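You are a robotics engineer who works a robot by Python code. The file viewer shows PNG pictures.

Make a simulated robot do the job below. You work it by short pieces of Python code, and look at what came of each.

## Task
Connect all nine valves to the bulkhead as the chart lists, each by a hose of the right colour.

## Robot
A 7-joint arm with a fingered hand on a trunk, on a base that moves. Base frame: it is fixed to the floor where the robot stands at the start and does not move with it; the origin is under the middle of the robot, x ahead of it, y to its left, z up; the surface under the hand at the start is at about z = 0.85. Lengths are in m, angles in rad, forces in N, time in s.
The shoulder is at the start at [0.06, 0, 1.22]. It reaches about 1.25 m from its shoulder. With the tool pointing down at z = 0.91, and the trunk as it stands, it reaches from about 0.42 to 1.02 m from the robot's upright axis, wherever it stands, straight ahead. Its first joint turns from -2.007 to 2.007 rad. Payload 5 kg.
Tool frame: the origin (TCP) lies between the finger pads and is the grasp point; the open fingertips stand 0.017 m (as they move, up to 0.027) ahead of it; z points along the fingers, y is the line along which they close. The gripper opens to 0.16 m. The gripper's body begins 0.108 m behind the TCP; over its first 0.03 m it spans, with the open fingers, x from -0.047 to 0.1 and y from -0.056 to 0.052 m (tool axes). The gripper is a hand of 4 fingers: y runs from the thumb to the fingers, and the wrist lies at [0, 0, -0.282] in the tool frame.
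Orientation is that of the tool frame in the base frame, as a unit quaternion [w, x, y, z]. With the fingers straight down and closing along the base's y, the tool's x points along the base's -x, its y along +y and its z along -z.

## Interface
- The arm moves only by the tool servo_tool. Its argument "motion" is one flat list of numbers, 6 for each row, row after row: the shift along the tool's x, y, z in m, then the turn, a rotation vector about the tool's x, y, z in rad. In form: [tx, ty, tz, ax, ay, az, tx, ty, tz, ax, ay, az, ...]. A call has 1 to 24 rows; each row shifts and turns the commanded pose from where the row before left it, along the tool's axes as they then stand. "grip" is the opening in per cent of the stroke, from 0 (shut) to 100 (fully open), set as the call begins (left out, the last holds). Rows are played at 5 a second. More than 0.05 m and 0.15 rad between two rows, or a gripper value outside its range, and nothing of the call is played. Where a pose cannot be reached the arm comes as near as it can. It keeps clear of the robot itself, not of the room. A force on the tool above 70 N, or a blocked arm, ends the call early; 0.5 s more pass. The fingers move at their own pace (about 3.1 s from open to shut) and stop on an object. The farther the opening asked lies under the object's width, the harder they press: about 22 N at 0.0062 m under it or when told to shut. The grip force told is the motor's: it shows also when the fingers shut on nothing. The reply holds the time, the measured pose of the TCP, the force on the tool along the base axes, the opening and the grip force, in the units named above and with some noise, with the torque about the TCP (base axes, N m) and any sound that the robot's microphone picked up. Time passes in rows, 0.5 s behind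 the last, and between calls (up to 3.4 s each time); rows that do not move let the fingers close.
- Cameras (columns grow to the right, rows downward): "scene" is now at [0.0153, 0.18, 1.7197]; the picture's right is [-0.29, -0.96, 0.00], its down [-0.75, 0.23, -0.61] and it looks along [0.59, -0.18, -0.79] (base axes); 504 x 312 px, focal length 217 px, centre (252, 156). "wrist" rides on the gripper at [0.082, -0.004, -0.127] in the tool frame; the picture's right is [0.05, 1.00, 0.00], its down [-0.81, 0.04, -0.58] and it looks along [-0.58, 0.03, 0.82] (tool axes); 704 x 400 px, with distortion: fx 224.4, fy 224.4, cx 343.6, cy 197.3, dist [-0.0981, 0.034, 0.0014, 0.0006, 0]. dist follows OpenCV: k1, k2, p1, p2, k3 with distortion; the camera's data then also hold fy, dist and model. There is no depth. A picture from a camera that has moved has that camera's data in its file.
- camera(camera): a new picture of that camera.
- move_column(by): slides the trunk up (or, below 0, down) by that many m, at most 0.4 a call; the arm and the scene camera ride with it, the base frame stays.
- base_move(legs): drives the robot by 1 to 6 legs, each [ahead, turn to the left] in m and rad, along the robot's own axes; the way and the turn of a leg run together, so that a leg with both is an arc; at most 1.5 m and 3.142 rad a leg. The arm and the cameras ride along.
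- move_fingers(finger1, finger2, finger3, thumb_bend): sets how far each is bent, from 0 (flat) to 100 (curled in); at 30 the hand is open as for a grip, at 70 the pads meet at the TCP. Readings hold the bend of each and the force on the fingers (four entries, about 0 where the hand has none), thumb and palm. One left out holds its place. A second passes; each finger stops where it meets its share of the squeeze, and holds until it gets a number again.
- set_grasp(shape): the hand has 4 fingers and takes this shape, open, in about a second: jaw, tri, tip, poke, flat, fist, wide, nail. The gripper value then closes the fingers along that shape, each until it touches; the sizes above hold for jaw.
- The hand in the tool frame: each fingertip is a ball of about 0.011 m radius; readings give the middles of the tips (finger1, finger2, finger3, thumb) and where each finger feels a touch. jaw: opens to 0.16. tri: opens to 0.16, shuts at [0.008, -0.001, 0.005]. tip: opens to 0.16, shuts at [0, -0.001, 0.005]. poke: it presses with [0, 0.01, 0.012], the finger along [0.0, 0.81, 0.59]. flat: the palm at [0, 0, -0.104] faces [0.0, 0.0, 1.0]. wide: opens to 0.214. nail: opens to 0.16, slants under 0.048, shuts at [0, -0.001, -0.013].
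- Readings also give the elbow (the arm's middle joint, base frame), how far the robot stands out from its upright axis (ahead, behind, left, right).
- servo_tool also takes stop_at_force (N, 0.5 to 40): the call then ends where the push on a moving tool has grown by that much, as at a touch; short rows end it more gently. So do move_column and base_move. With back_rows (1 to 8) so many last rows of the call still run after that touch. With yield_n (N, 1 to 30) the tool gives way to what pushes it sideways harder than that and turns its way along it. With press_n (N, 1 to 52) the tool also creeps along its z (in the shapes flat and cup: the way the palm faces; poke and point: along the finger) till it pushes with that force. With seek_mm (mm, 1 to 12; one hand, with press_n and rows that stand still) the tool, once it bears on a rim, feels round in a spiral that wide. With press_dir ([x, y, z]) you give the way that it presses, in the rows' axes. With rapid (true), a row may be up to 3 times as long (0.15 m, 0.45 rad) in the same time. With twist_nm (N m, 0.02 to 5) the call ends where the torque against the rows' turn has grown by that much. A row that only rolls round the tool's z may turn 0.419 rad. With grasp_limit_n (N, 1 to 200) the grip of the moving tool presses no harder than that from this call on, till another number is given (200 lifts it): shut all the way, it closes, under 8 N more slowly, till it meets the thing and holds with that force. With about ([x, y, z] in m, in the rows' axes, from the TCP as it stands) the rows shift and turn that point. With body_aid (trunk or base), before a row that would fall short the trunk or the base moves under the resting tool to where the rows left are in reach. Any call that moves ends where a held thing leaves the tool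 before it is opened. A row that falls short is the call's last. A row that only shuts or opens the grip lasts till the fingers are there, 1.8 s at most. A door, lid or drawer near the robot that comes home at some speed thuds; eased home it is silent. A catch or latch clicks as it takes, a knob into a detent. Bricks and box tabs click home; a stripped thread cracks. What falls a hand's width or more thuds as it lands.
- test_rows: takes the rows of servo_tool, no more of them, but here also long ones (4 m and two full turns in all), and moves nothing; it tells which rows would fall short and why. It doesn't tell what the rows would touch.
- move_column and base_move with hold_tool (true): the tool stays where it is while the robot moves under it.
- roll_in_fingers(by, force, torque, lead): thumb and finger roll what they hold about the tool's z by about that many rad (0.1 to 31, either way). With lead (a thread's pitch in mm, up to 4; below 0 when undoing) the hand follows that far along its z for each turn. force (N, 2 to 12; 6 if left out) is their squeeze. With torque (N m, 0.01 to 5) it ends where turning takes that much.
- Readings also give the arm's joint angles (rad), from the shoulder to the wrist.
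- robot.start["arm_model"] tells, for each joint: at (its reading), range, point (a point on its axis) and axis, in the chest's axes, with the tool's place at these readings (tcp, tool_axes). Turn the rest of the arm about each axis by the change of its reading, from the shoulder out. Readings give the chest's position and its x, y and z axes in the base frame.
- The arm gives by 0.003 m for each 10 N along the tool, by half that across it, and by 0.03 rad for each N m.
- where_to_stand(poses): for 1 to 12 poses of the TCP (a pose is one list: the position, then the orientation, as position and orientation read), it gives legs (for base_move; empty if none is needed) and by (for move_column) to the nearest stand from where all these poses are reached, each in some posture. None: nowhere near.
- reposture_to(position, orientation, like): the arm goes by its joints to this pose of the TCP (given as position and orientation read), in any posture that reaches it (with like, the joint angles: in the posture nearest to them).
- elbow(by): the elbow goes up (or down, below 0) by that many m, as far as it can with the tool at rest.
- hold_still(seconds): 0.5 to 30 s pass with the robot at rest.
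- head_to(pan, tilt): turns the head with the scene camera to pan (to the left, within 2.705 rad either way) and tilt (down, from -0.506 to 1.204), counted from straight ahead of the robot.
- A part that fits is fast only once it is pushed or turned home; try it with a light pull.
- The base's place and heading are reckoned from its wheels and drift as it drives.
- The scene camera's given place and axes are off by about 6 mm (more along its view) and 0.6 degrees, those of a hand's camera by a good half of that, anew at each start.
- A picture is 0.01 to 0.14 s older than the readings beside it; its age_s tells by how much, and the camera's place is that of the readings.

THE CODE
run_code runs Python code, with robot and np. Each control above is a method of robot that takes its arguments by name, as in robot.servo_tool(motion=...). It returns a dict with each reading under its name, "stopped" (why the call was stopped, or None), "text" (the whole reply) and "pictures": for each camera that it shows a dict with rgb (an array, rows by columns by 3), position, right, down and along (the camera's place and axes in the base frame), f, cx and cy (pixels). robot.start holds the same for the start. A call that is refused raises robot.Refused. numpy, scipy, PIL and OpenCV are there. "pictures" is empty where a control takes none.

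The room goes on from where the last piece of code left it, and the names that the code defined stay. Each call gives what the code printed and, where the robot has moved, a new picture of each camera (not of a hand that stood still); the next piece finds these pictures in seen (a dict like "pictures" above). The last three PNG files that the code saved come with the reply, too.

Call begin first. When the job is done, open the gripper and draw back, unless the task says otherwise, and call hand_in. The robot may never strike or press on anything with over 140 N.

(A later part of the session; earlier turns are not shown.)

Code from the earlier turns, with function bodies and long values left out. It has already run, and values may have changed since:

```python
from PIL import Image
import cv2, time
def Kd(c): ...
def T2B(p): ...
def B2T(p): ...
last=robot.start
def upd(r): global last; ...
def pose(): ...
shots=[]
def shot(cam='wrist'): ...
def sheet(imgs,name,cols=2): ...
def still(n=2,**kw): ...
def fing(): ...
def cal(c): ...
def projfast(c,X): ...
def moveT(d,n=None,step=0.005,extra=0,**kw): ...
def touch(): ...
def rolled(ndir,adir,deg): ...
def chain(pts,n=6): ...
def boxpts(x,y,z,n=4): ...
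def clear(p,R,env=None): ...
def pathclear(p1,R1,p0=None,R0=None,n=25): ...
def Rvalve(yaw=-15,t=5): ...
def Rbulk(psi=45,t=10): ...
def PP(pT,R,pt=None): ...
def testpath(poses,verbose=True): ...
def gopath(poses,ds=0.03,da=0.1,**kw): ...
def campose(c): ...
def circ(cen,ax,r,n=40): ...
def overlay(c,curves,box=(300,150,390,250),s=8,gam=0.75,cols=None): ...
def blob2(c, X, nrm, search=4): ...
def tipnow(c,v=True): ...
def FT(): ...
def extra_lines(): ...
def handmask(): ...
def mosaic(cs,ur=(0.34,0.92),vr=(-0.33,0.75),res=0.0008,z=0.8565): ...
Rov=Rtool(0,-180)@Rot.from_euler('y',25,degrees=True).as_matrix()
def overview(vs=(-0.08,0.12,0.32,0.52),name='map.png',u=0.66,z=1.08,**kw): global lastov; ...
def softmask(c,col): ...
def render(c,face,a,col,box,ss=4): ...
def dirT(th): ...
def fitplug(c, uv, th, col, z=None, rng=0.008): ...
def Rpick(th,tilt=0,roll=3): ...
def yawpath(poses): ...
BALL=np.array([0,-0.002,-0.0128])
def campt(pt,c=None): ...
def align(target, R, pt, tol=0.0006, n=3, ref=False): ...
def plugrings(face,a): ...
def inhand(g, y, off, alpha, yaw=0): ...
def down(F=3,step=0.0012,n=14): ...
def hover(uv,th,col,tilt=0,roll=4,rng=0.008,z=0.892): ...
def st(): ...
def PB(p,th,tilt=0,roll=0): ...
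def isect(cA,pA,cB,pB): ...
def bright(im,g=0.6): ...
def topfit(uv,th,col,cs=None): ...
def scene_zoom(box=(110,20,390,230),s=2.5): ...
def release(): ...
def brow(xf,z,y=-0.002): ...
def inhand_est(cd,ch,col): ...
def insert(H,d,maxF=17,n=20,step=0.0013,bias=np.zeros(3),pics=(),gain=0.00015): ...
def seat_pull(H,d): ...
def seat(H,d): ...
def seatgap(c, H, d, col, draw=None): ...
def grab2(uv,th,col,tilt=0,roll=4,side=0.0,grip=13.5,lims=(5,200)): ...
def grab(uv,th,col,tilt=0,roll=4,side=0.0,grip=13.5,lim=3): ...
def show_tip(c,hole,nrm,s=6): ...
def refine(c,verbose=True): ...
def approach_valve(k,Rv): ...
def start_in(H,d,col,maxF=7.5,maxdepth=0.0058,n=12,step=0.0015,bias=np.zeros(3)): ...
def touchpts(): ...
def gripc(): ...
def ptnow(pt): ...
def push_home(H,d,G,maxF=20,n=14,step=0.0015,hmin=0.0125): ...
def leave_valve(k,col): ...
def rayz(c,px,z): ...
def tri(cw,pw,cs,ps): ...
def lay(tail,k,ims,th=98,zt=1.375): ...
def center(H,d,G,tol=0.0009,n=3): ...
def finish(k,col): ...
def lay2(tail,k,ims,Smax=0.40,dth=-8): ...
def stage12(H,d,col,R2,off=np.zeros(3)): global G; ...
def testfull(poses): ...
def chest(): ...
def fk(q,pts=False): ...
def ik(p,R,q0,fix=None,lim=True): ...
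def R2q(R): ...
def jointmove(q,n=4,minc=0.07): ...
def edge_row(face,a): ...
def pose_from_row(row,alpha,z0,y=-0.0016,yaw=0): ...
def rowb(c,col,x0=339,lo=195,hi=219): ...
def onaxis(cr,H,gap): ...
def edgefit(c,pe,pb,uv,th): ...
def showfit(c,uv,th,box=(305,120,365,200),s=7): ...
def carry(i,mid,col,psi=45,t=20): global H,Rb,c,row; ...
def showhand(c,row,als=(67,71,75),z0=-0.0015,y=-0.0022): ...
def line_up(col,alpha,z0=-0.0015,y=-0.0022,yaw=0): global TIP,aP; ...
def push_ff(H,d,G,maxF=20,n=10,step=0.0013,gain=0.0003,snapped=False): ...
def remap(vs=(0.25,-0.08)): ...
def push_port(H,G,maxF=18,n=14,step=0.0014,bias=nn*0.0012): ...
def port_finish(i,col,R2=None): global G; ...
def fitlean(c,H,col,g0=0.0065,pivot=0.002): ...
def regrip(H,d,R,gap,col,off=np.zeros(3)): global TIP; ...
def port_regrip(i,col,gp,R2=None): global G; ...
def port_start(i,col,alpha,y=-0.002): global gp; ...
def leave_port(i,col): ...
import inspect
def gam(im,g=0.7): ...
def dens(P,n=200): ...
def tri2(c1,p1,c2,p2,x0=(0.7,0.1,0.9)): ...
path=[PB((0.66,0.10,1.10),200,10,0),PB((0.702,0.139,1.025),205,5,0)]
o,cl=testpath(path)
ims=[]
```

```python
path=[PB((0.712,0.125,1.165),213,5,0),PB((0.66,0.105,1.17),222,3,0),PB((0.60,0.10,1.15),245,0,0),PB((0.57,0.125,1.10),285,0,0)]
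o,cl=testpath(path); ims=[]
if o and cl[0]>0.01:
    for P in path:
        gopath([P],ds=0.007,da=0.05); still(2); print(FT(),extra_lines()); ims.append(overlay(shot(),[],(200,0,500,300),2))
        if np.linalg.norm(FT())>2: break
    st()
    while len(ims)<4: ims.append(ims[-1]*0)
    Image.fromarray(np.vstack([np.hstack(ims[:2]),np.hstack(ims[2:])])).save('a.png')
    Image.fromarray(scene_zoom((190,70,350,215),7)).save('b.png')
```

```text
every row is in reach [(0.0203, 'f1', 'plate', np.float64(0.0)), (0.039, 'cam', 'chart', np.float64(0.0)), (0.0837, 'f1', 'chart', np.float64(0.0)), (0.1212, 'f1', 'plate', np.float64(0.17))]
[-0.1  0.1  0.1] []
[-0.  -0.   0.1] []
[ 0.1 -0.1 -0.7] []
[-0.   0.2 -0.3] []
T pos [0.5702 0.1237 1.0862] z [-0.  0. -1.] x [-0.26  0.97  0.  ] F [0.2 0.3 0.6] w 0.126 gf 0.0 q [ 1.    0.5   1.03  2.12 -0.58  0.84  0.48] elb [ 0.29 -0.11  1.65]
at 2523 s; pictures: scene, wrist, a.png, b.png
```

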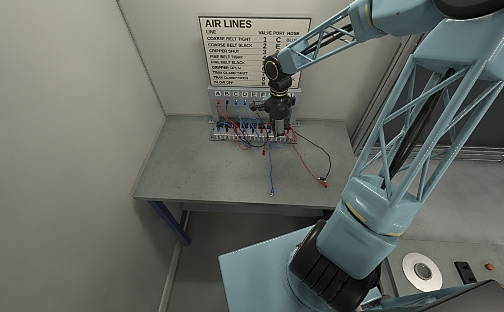

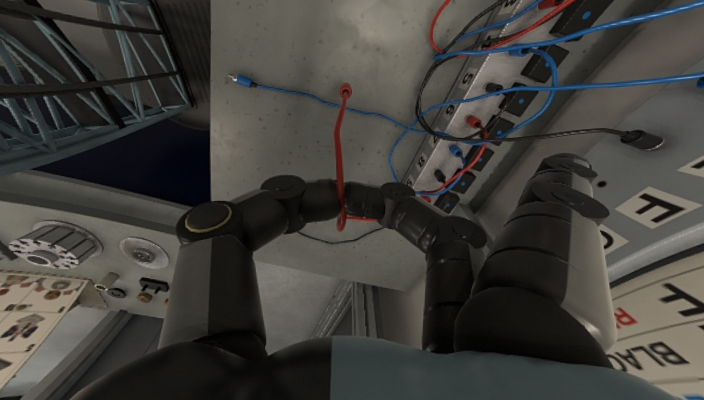

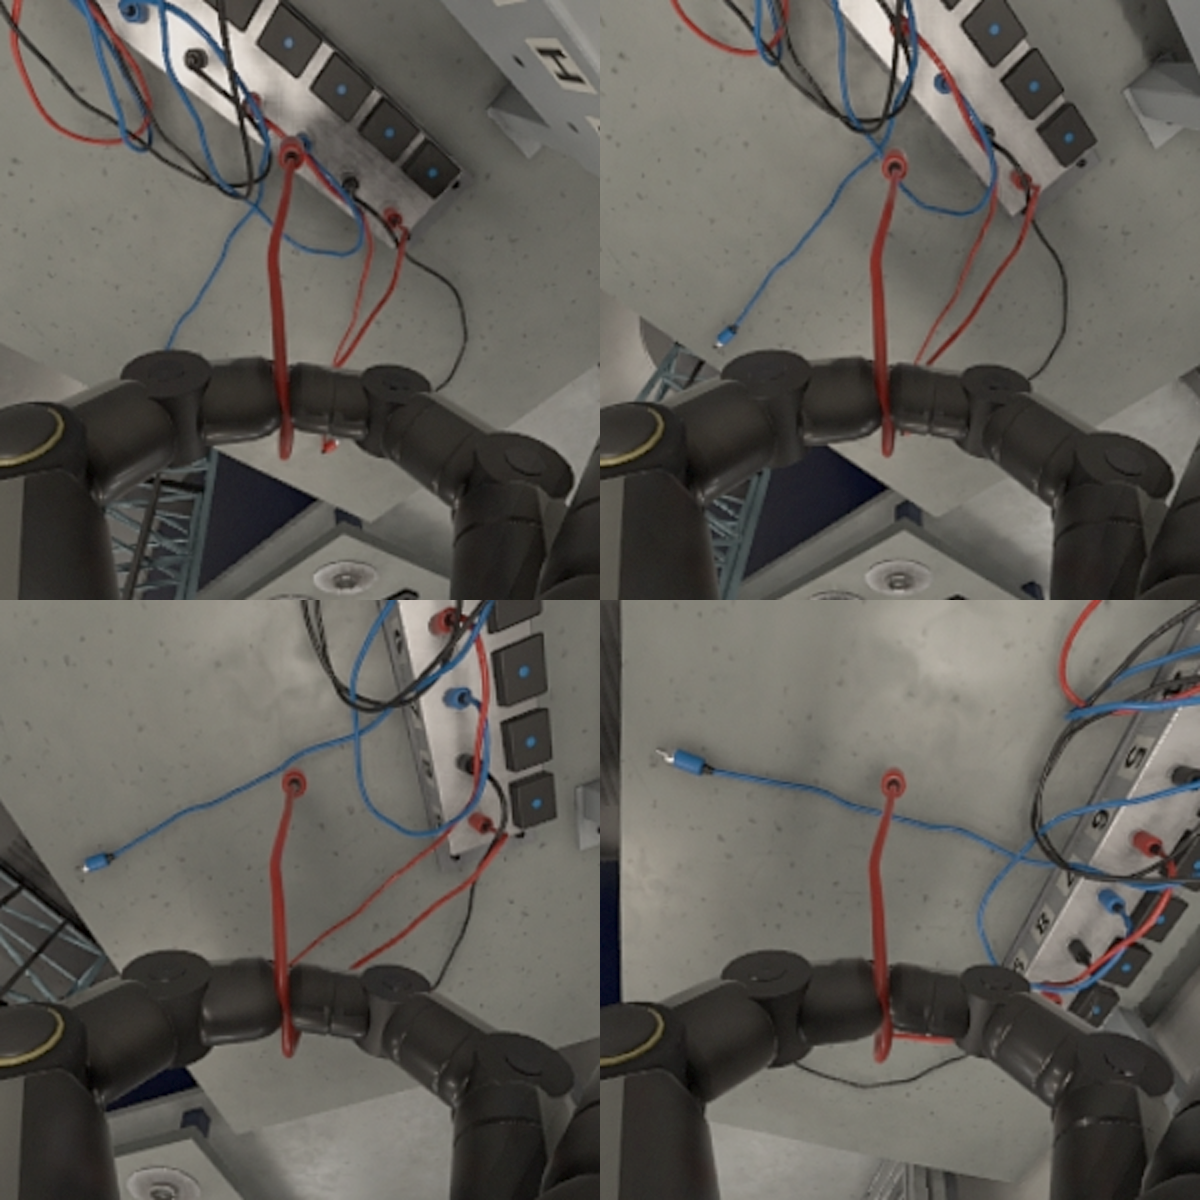

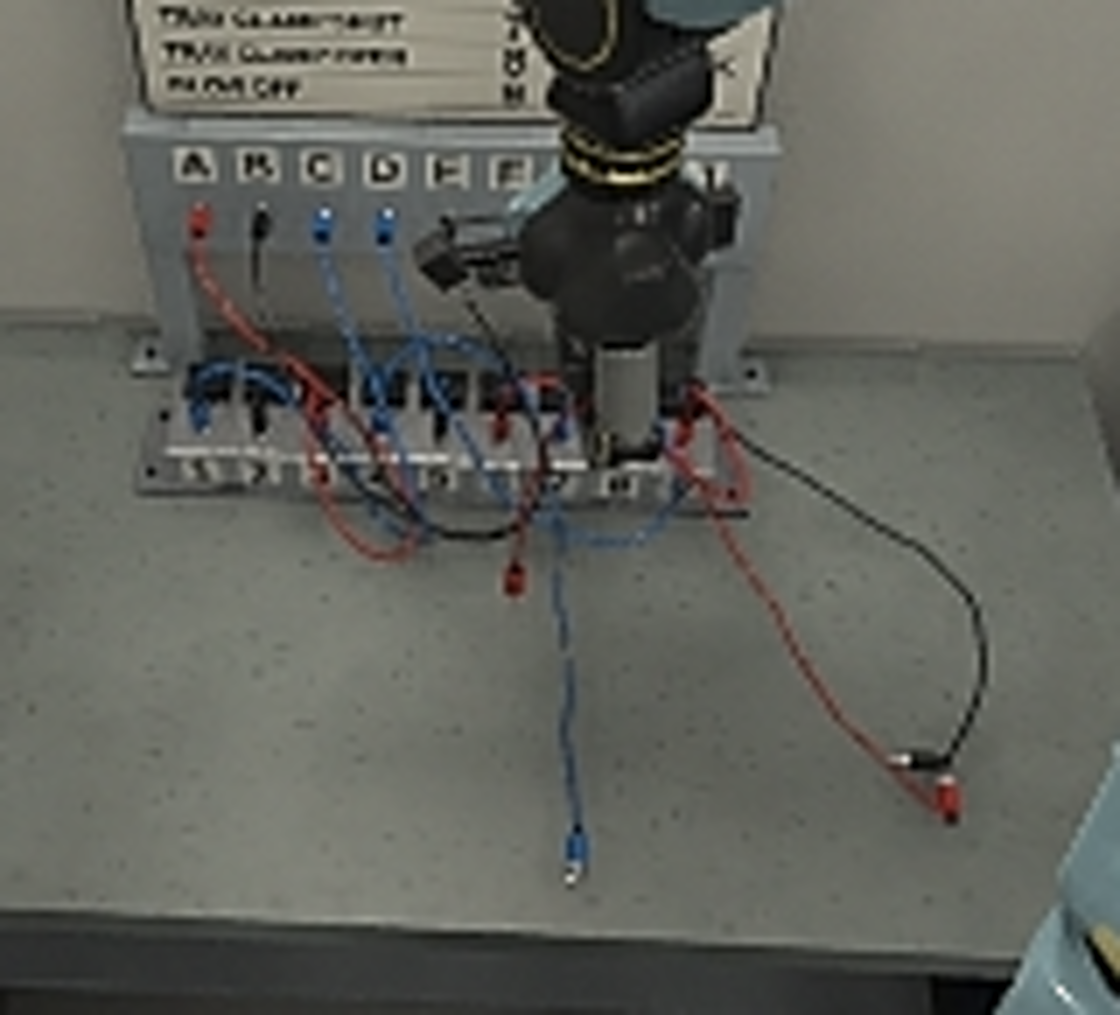

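```python
cw=shot(); cs=shot('scene')
X,res=tri(cw,(346,91),cs,(262.8,152.4)); print(X,res); p,R=pose(); b=B2T(p+R@BALL); print(b,X-b, R.T@T2B(X-b))
```

```text
[0.56  0.163 0.968] [-0.   0.1 -0.6  0.1]
[0.5683 0.1232 1.099 ] [-0.0083  0.0398 -0.131 ] [0.0401 0.0024 0.1312]
at 2525 s; pictures: none, as the robot has not moved
```

```python
th=338; d=dirT(th)[:2]; P0=np.array([0.492,0.188])
path=[PB((0.53,0.16,1.06),315,0,0),PB((*P0,1.025),th,0,0)]
for S,z in ((0.005,1.0),(0.03,0.975),(0.06,0.945),(0.085,0.915),(0.095,0.90)): path.append(PB((*(P0+d*S),z),th,0,0))
o,cl=testpath(path); ims=[]
if o and cl[0]>0.01:
    for k,P in enumerate(path):
        gopath([P],ds=0.007,da=0.05); F=FT(); print(k,F,extra_lines())
        if k==1: upd(robot.hold_still(seconds=2))
        if k>0: ims.append(overlay(shot(),[],(200,0,500,300),2))
        if np.linalg.norm(F)>2: break
    st()
    while len(ims)<6: ims.append(ims[-1]*0)
    Image.fromarray(np.vstack([np.hstack(ims[:3]),np.hstack(ims[3:])])).save('a.png')
    Image.fromarray(scene_zoom((190,70,350,215),7)).save('b.png')
```

```text
every row is in reach [(0.1349, 'f3', 'plate', np.float64(0.0)), (0.1637, 'f2', 'table', np.float64(1.0)), (0.1387, 'f2', 'table', np.float64(1.0)), (0.1137, 'f2', 'table', np.float64(1.0)), (0.0837, 'f2', 'table', np.float64(1.0)), (0.0537, 'f2', 'table', np.float64(1.0)), (0.0387, 'f2', 'table', np.float64(1.0))]
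0 [0.4 0.1 0. ] []
1 [ 0.2  0.6 -0.6] []
2 [ 0.6  0.2 -0.6] []
3 [0.1 0.  0.4] []
4 [-0.4 -0.4  0.7] []
5 [ 0.1 -0.2 -0.4] []
6 [-0.3  0.8  0.5] []
T pos [0.5793 0.1553 0.8878] z [-0. -0. -1.] x [-0.93  0.38 -0.  ] F [-0.3  0.8  0.5] w 0.126 gf 0.1 q [ 0.79  0.89  0.85  2.13 -1.15  0.7   0.04] elb [ 0.44 -0.12  1.51]
at 2543 s; pictures: scene, wrist, a.png, b.png
```

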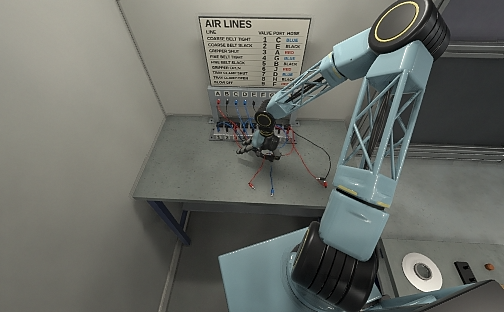

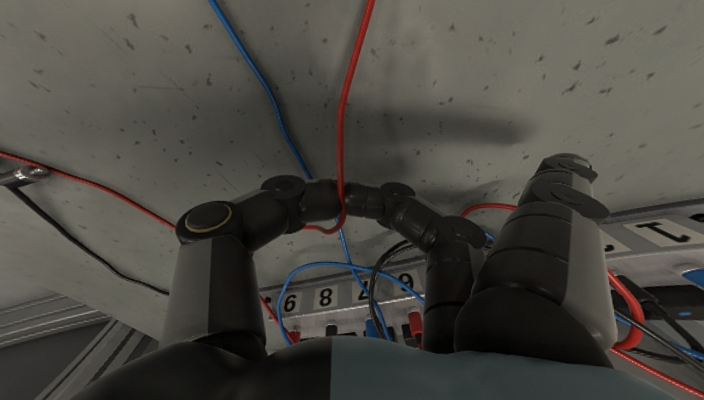

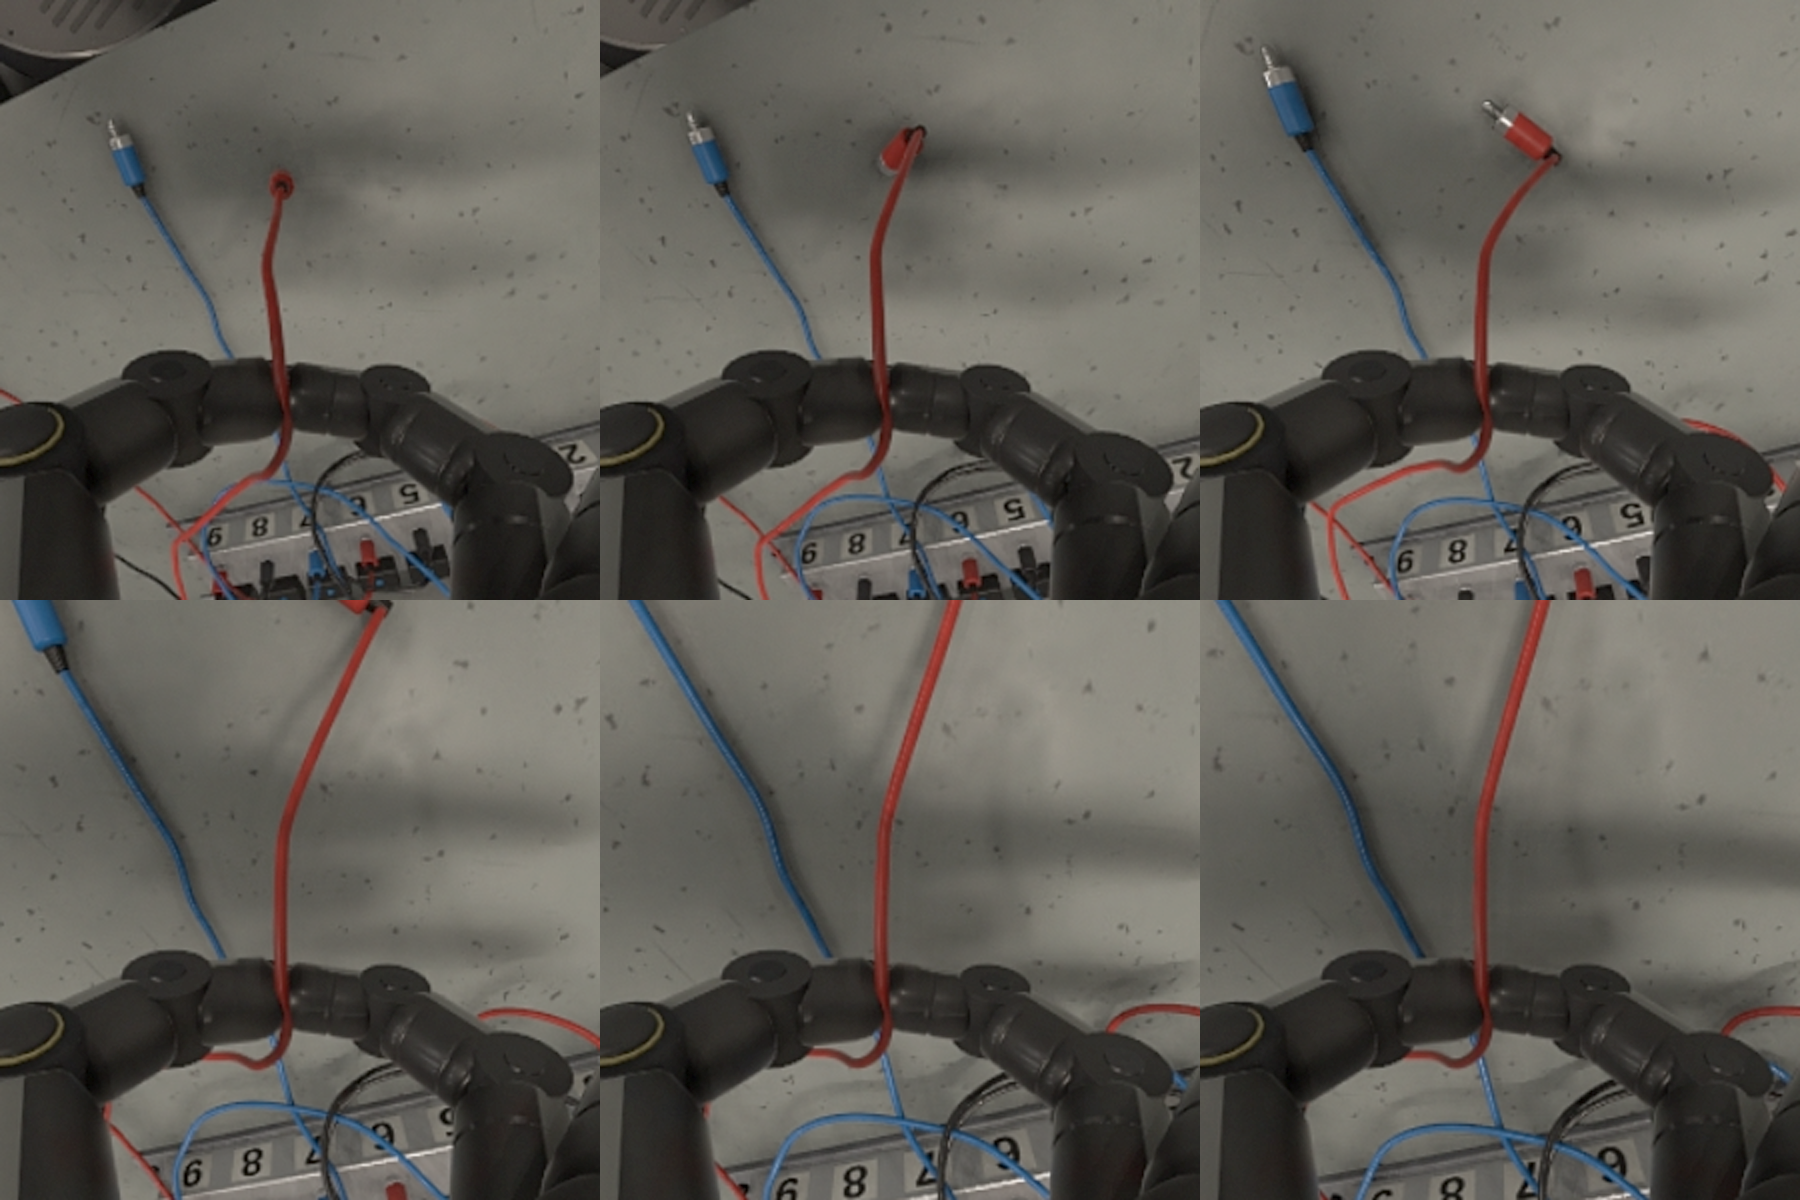

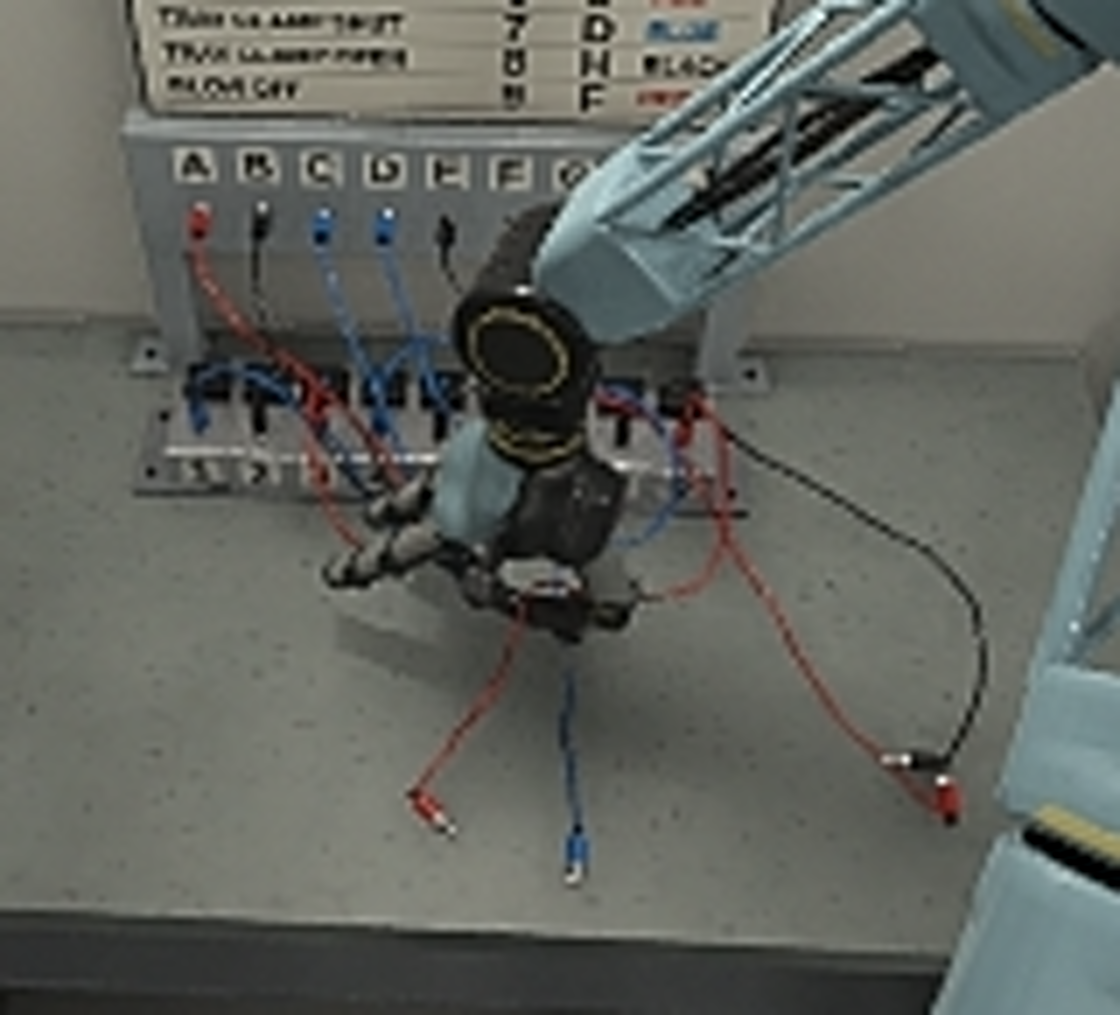

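```python
still(6,grip=25); fing(); ims=[shot()['rgb']]
print(FT(),extra_lines())
Image.fromarray(cv2.resize(ims[0],None,fx=2,fy=2,interpolation=cv2.INTER_CUBIC)).save('a.png')
Image.fromarray(scene_zoom((190,70,350,215),6)).save('b.png')
```

```text
nail w 0.0387 bend [0.0, 64.0, 0.0, 50.0] tips [[0.0295, 0.1246, -0.0143], [0.0001, 0.031, -0.0109], [-0.03, 0.1252, -0.0148], [0.0, -0.0329, -0.0146]] ff [0.0, 0.0, 0.0, 0.0, 0.0, 0.0] gf 0.0
[-0.2 -0.  -0.1] []
at 2545 s; pictures: scene, wrist, a.png, b.png
```

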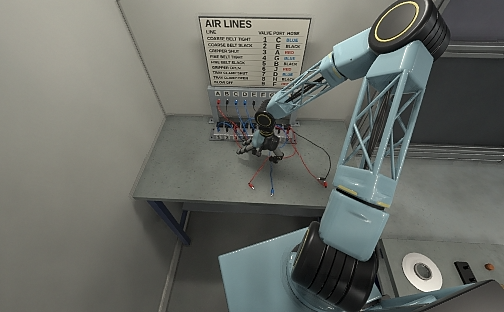

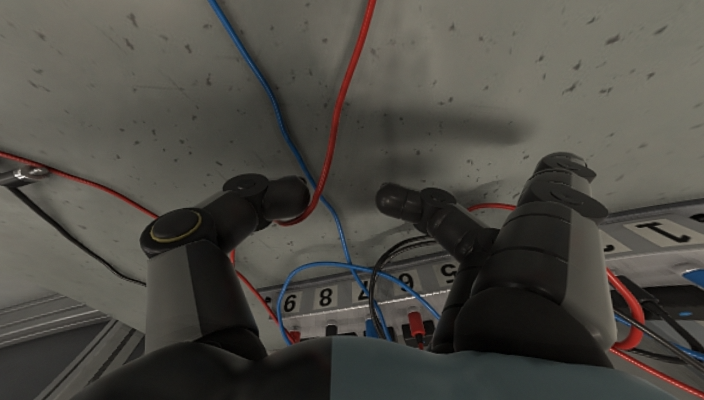

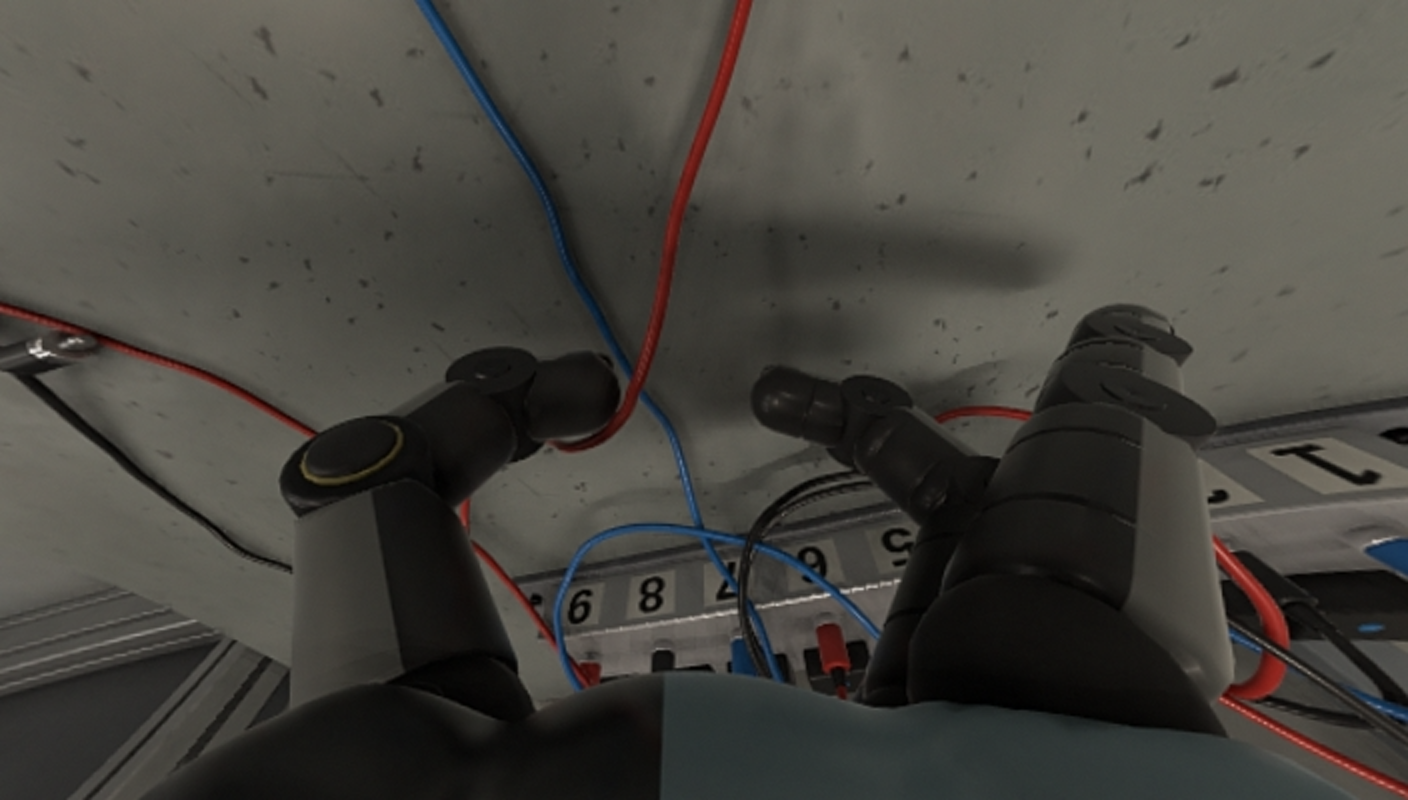

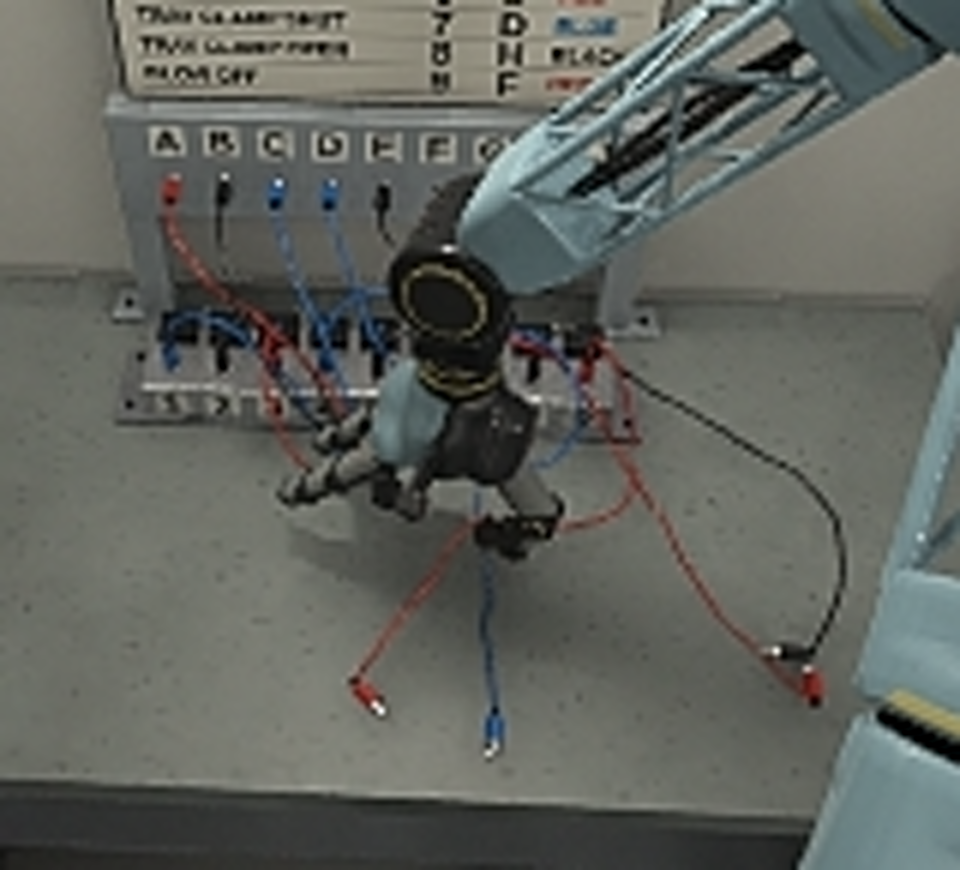

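```python
still(5,grip=45); ims=[overlay(shot(),[],(150,50,500,350),1.8)]
moveT((-0.01,-0.008,0.02),step=0.005,extra=1); ims+=[overlay(shot(),[],(150,50,500,350),1.8)]
moveT((-0.015,0,0.03),step=0.007,extra=1); ims+=[overlay(shot(),[],(150,50,500,350),1.8)]; print(FT())
Image.fromarray(np.hstack(ims)).save('a.png')
Image.fromarray(scene_zoom((190,70,350,215),6)).save('b.png')
```

```text
[ 0.2  0.3 -0.2]
at 2552 s; pictures: scene, wrist, a.png, b.png
```

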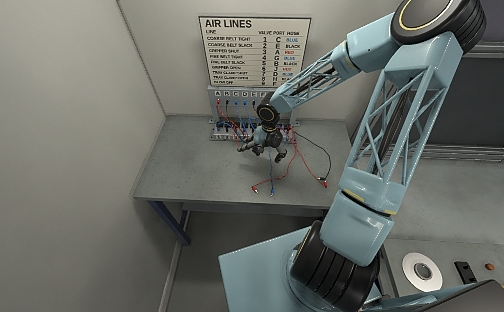

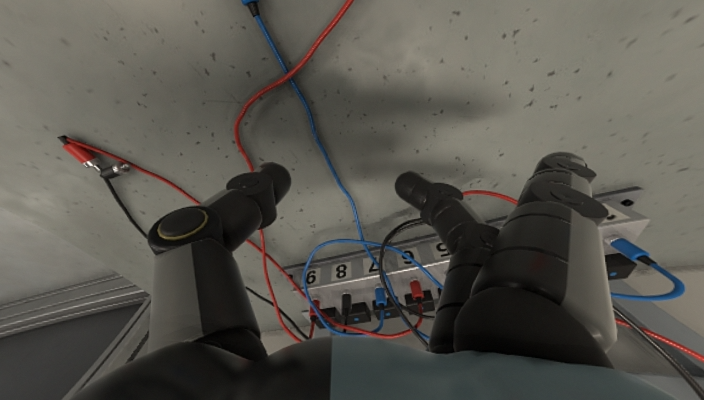

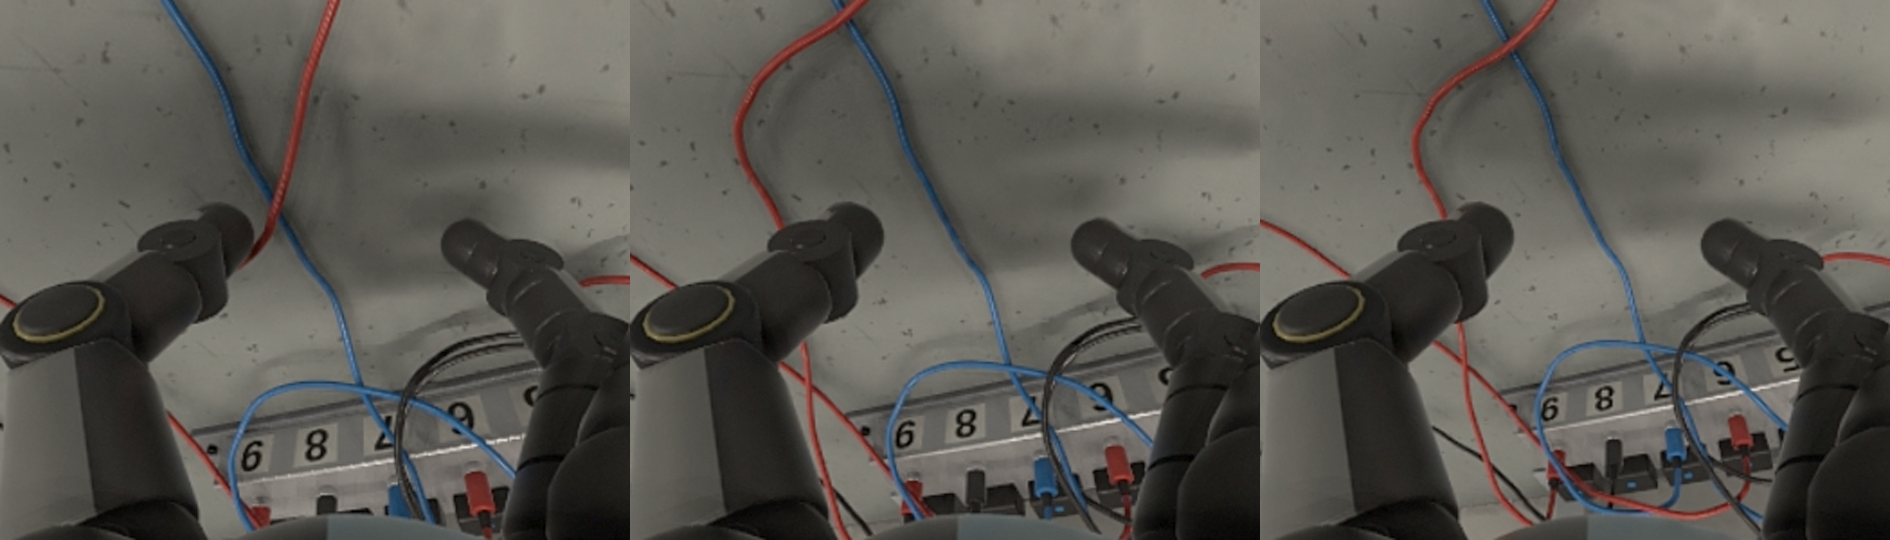

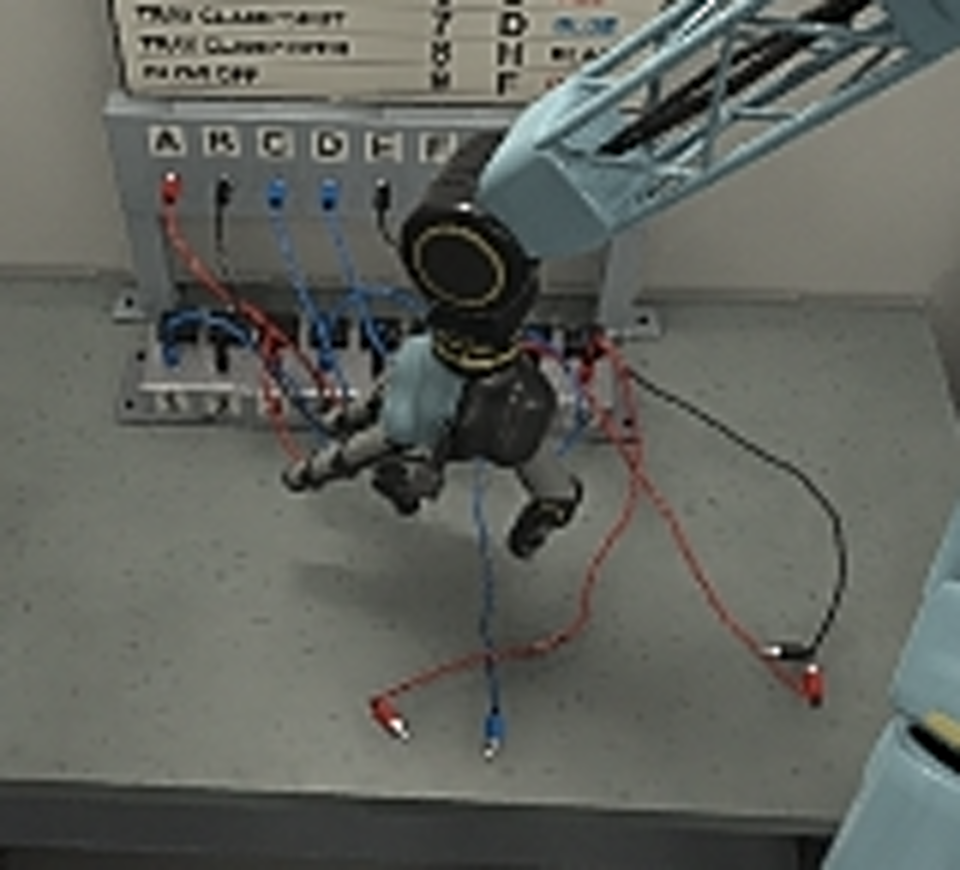

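```python
path=[PB((0.55,0.14,1.05),320,0,0),PB((0.52,0.16,1.08),260,5,0),PP((0.52,0.2,1.08),Rov)]
o,cl=testpath(path)
if o:
    gopath(path,ds=0.035,da=0.13,grip=100); overview(vs=(0.2,-0.06),u=0.54,z=1.08); st()
```

```text
every row is in reach [(0.0899, 'f2', 'table', np.float64(0.0)), (0.1587, 'f3', 'manif', np.float64(0.0)), (0.1827, 'f1', 'plate', np.float64(0.0))]
T pos [ 0.5399 -0.0611  1.0761] z [ 0.42  0.   -0.91] x [ 0.91 -0.01  0.42] F [-0.5 -0.3  0.3] w 0.1596 gf 0.1 q [ 1.19  0.16  0.64  2.49 -0.02  0.1   1.38] elb [ 0.15 -0.04  1.7 ]
at 2560 s; pictures: scene, wrist, map.png
```

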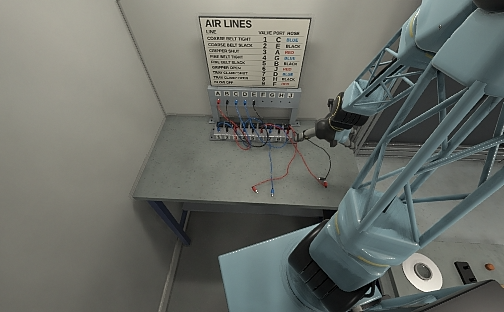

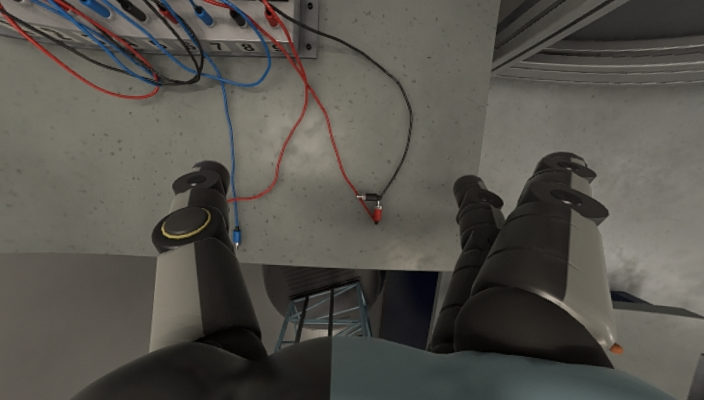

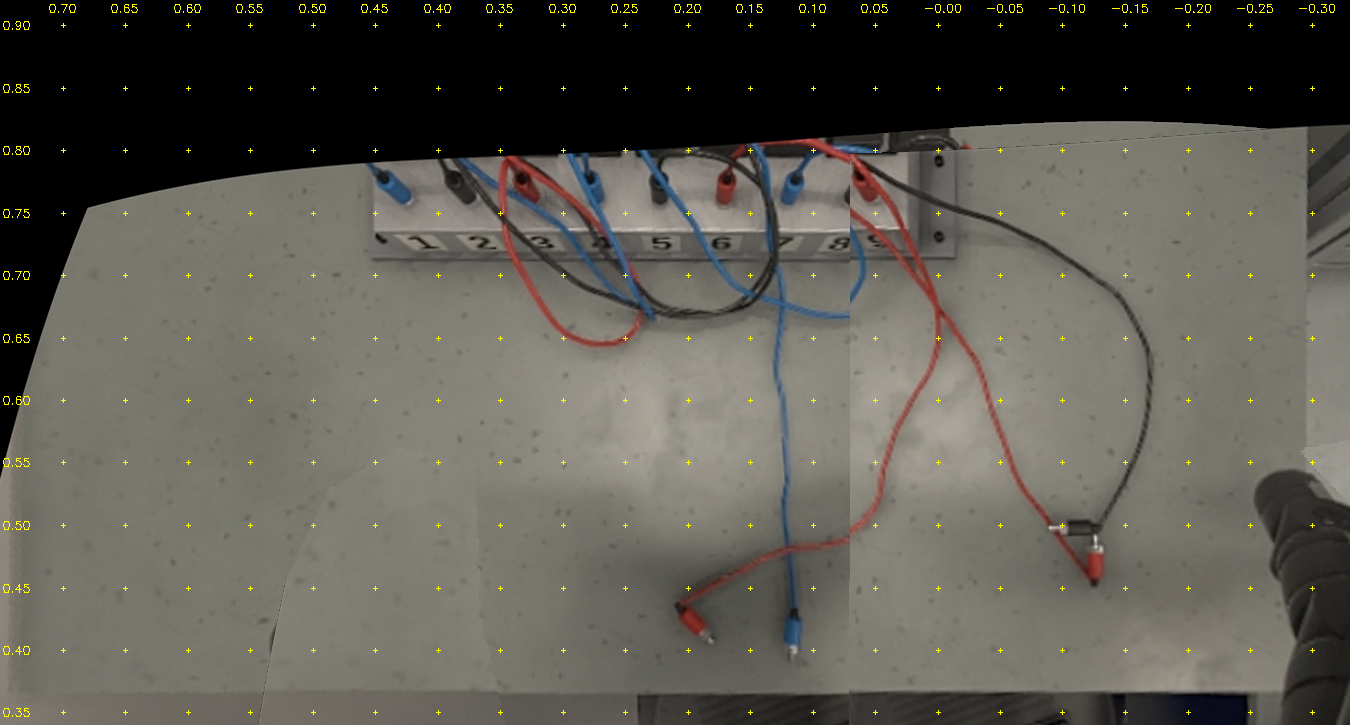

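```python
col='red'
uv,th,q,im0=topfit((0.423,0.195),225,col)
path=[PB((0.50,0.15,1.04),th,10,3),PB((uv[0],uv[1],0.94),th,20,6)]
o,cl=testpath(path+[PB((uv[0],uv[1],0.862),th,20,6.5)])
if o:
    gopath(path,ds=0.03,grip=15)
    uv,th,q,ims=hover(uv,th,col,20,6.5); st()
    c=shots[-1]
    Image.fromarray(sheet([cv2.resize(ims[0],None,fx=1.2,fy=1.2),showfit(c,uv,th)],2) if False else cv2.resize(ims[0],None,fx=2,fy=2,interpolation=cv2.INTER_CUBIC)).save('a.png')
    x=showfit(c,uv,th); print(type(x), getattr(x,'shape',None)); 
    if x is not None: Image.fromarray(x if not isinstance(x,list) else np.hstack(x)).save('b.png')
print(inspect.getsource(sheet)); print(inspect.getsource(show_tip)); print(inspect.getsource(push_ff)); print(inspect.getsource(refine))
```

```text
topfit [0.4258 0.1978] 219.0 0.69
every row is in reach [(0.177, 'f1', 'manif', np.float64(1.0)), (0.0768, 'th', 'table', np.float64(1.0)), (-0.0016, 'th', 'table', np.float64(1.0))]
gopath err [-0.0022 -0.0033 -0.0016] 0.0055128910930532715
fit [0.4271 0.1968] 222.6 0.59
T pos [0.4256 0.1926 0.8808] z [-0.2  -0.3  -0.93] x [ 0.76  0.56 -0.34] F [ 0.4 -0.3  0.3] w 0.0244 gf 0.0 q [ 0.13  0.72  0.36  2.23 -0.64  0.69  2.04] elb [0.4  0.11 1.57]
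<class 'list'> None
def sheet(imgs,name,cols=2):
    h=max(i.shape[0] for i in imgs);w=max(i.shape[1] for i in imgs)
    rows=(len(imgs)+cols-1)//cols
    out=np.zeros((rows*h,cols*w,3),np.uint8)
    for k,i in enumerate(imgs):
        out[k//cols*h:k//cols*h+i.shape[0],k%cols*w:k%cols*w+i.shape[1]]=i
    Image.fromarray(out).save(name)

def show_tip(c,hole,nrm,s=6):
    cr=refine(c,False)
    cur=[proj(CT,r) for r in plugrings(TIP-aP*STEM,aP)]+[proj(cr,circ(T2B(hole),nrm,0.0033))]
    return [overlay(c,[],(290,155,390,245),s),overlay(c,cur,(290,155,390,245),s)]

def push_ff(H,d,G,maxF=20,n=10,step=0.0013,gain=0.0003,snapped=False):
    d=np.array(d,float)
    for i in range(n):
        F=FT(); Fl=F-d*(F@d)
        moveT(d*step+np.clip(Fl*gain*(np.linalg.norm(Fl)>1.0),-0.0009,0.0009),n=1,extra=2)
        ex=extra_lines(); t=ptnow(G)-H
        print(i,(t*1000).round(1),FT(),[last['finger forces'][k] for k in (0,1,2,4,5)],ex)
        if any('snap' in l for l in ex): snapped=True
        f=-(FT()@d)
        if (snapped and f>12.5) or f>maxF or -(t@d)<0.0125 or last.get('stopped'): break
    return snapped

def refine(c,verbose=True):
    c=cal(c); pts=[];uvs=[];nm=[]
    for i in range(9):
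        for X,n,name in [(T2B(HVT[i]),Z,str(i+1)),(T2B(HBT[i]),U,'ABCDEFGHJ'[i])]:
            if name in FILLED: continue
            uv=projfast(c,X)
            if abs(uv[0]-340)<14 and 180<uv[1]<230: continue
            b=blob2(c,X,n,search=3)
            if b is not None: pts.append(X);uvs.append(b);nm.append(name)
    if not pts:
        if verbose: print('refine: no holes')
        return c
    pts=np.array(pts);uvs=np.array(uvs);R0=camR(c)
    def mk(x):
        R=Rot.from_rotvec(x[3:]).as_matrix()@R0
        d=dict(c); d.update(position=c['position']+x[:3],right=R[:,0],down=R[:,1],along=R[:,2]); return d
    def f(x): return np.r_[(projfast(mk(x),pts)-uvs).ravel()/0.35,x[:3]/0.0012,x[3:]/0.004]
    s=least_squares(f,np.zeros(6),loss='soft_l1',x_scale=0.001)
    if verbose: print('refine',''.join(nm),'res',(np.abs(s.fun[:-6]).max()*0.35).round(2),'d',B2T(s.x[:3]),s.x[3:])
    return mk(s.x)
at 2565 s; pictures: scene, wrist, a.png, b.png
```

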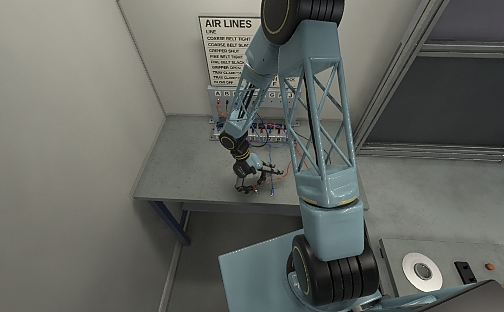

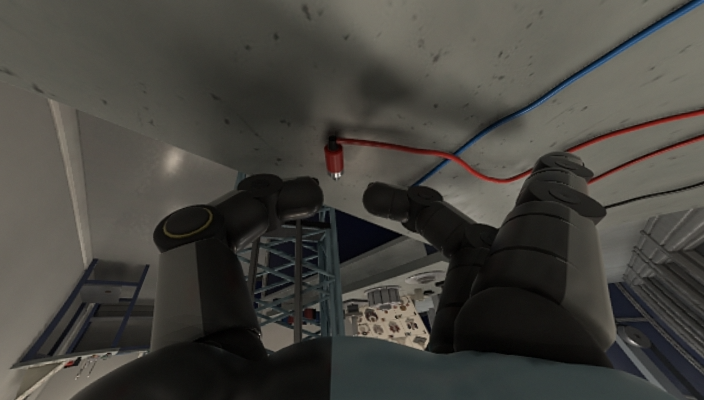

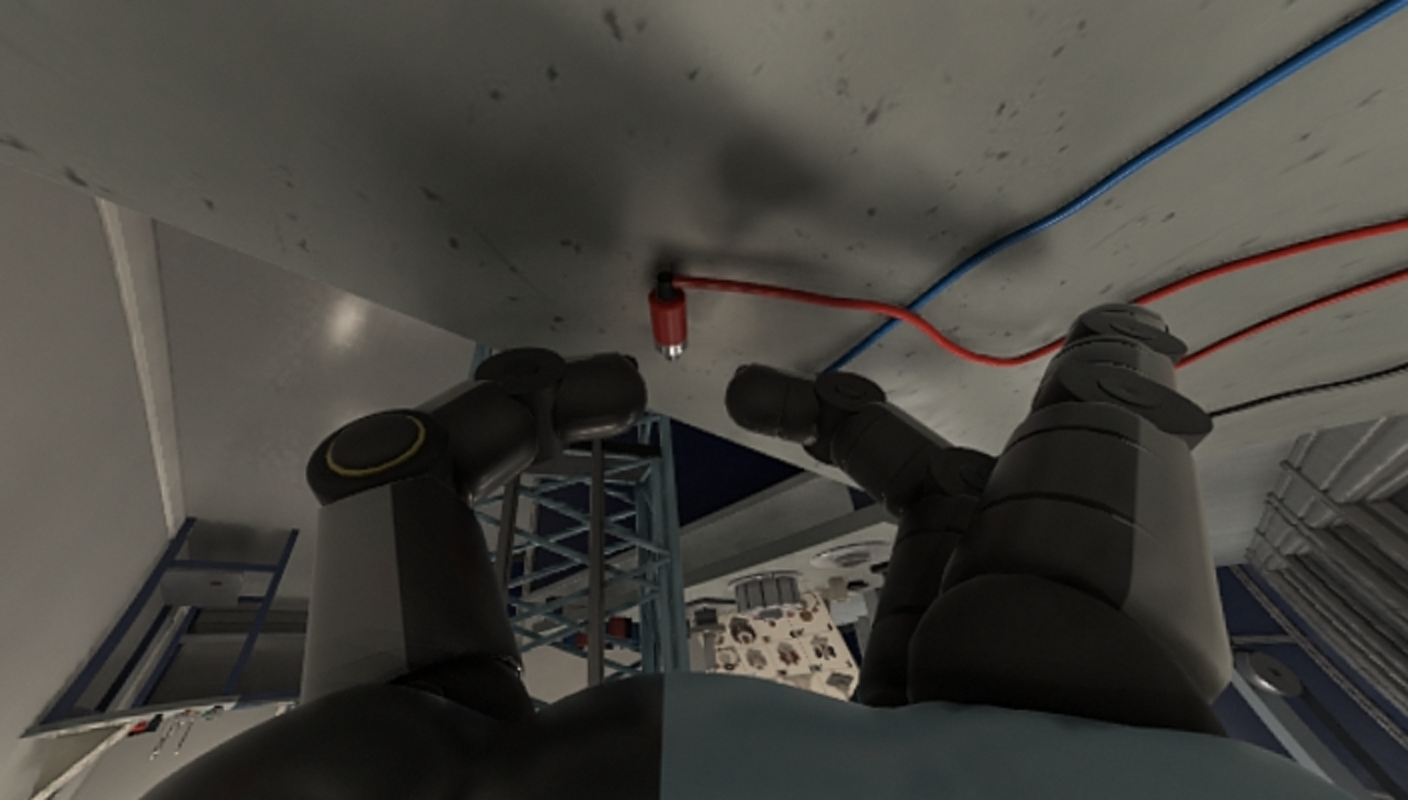

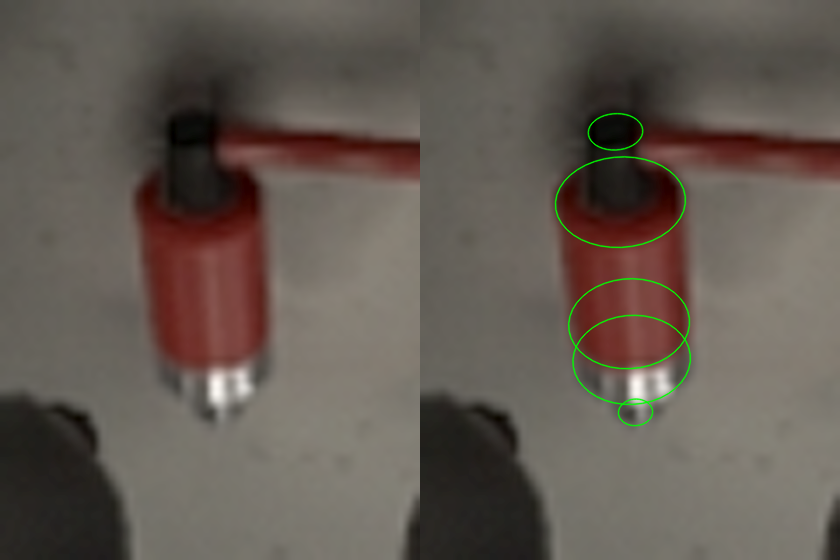

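```python
ok,ims=grab(uv,th,col,tilt=20,roll=6.5,grip=13); print(ok); sheet(ims,'a.png',4)
```

```text
down [0.428  0.1965 0.8647] [-0.7 -0.3  3.8] 196.4
shut [0.0, 2.9, 0.1, 0.1, 4.1, 0.0] [-0.5  0.3  2.8] 211.4
    touch: [-, [-0.0021, 0.0051, -0.0052], -, [0.0024, -0.0101, -0.0062]]
held [0.1, 9.0, 0.1, 0.1, 9.0, 0.0] 207.9
    touch: [-, [-0.0021, 0.0039, -0.002], -, [-0.0023, -0.0078, -0.002]]
True
at 2580 s; pictures: scene, wrist, a.png
```

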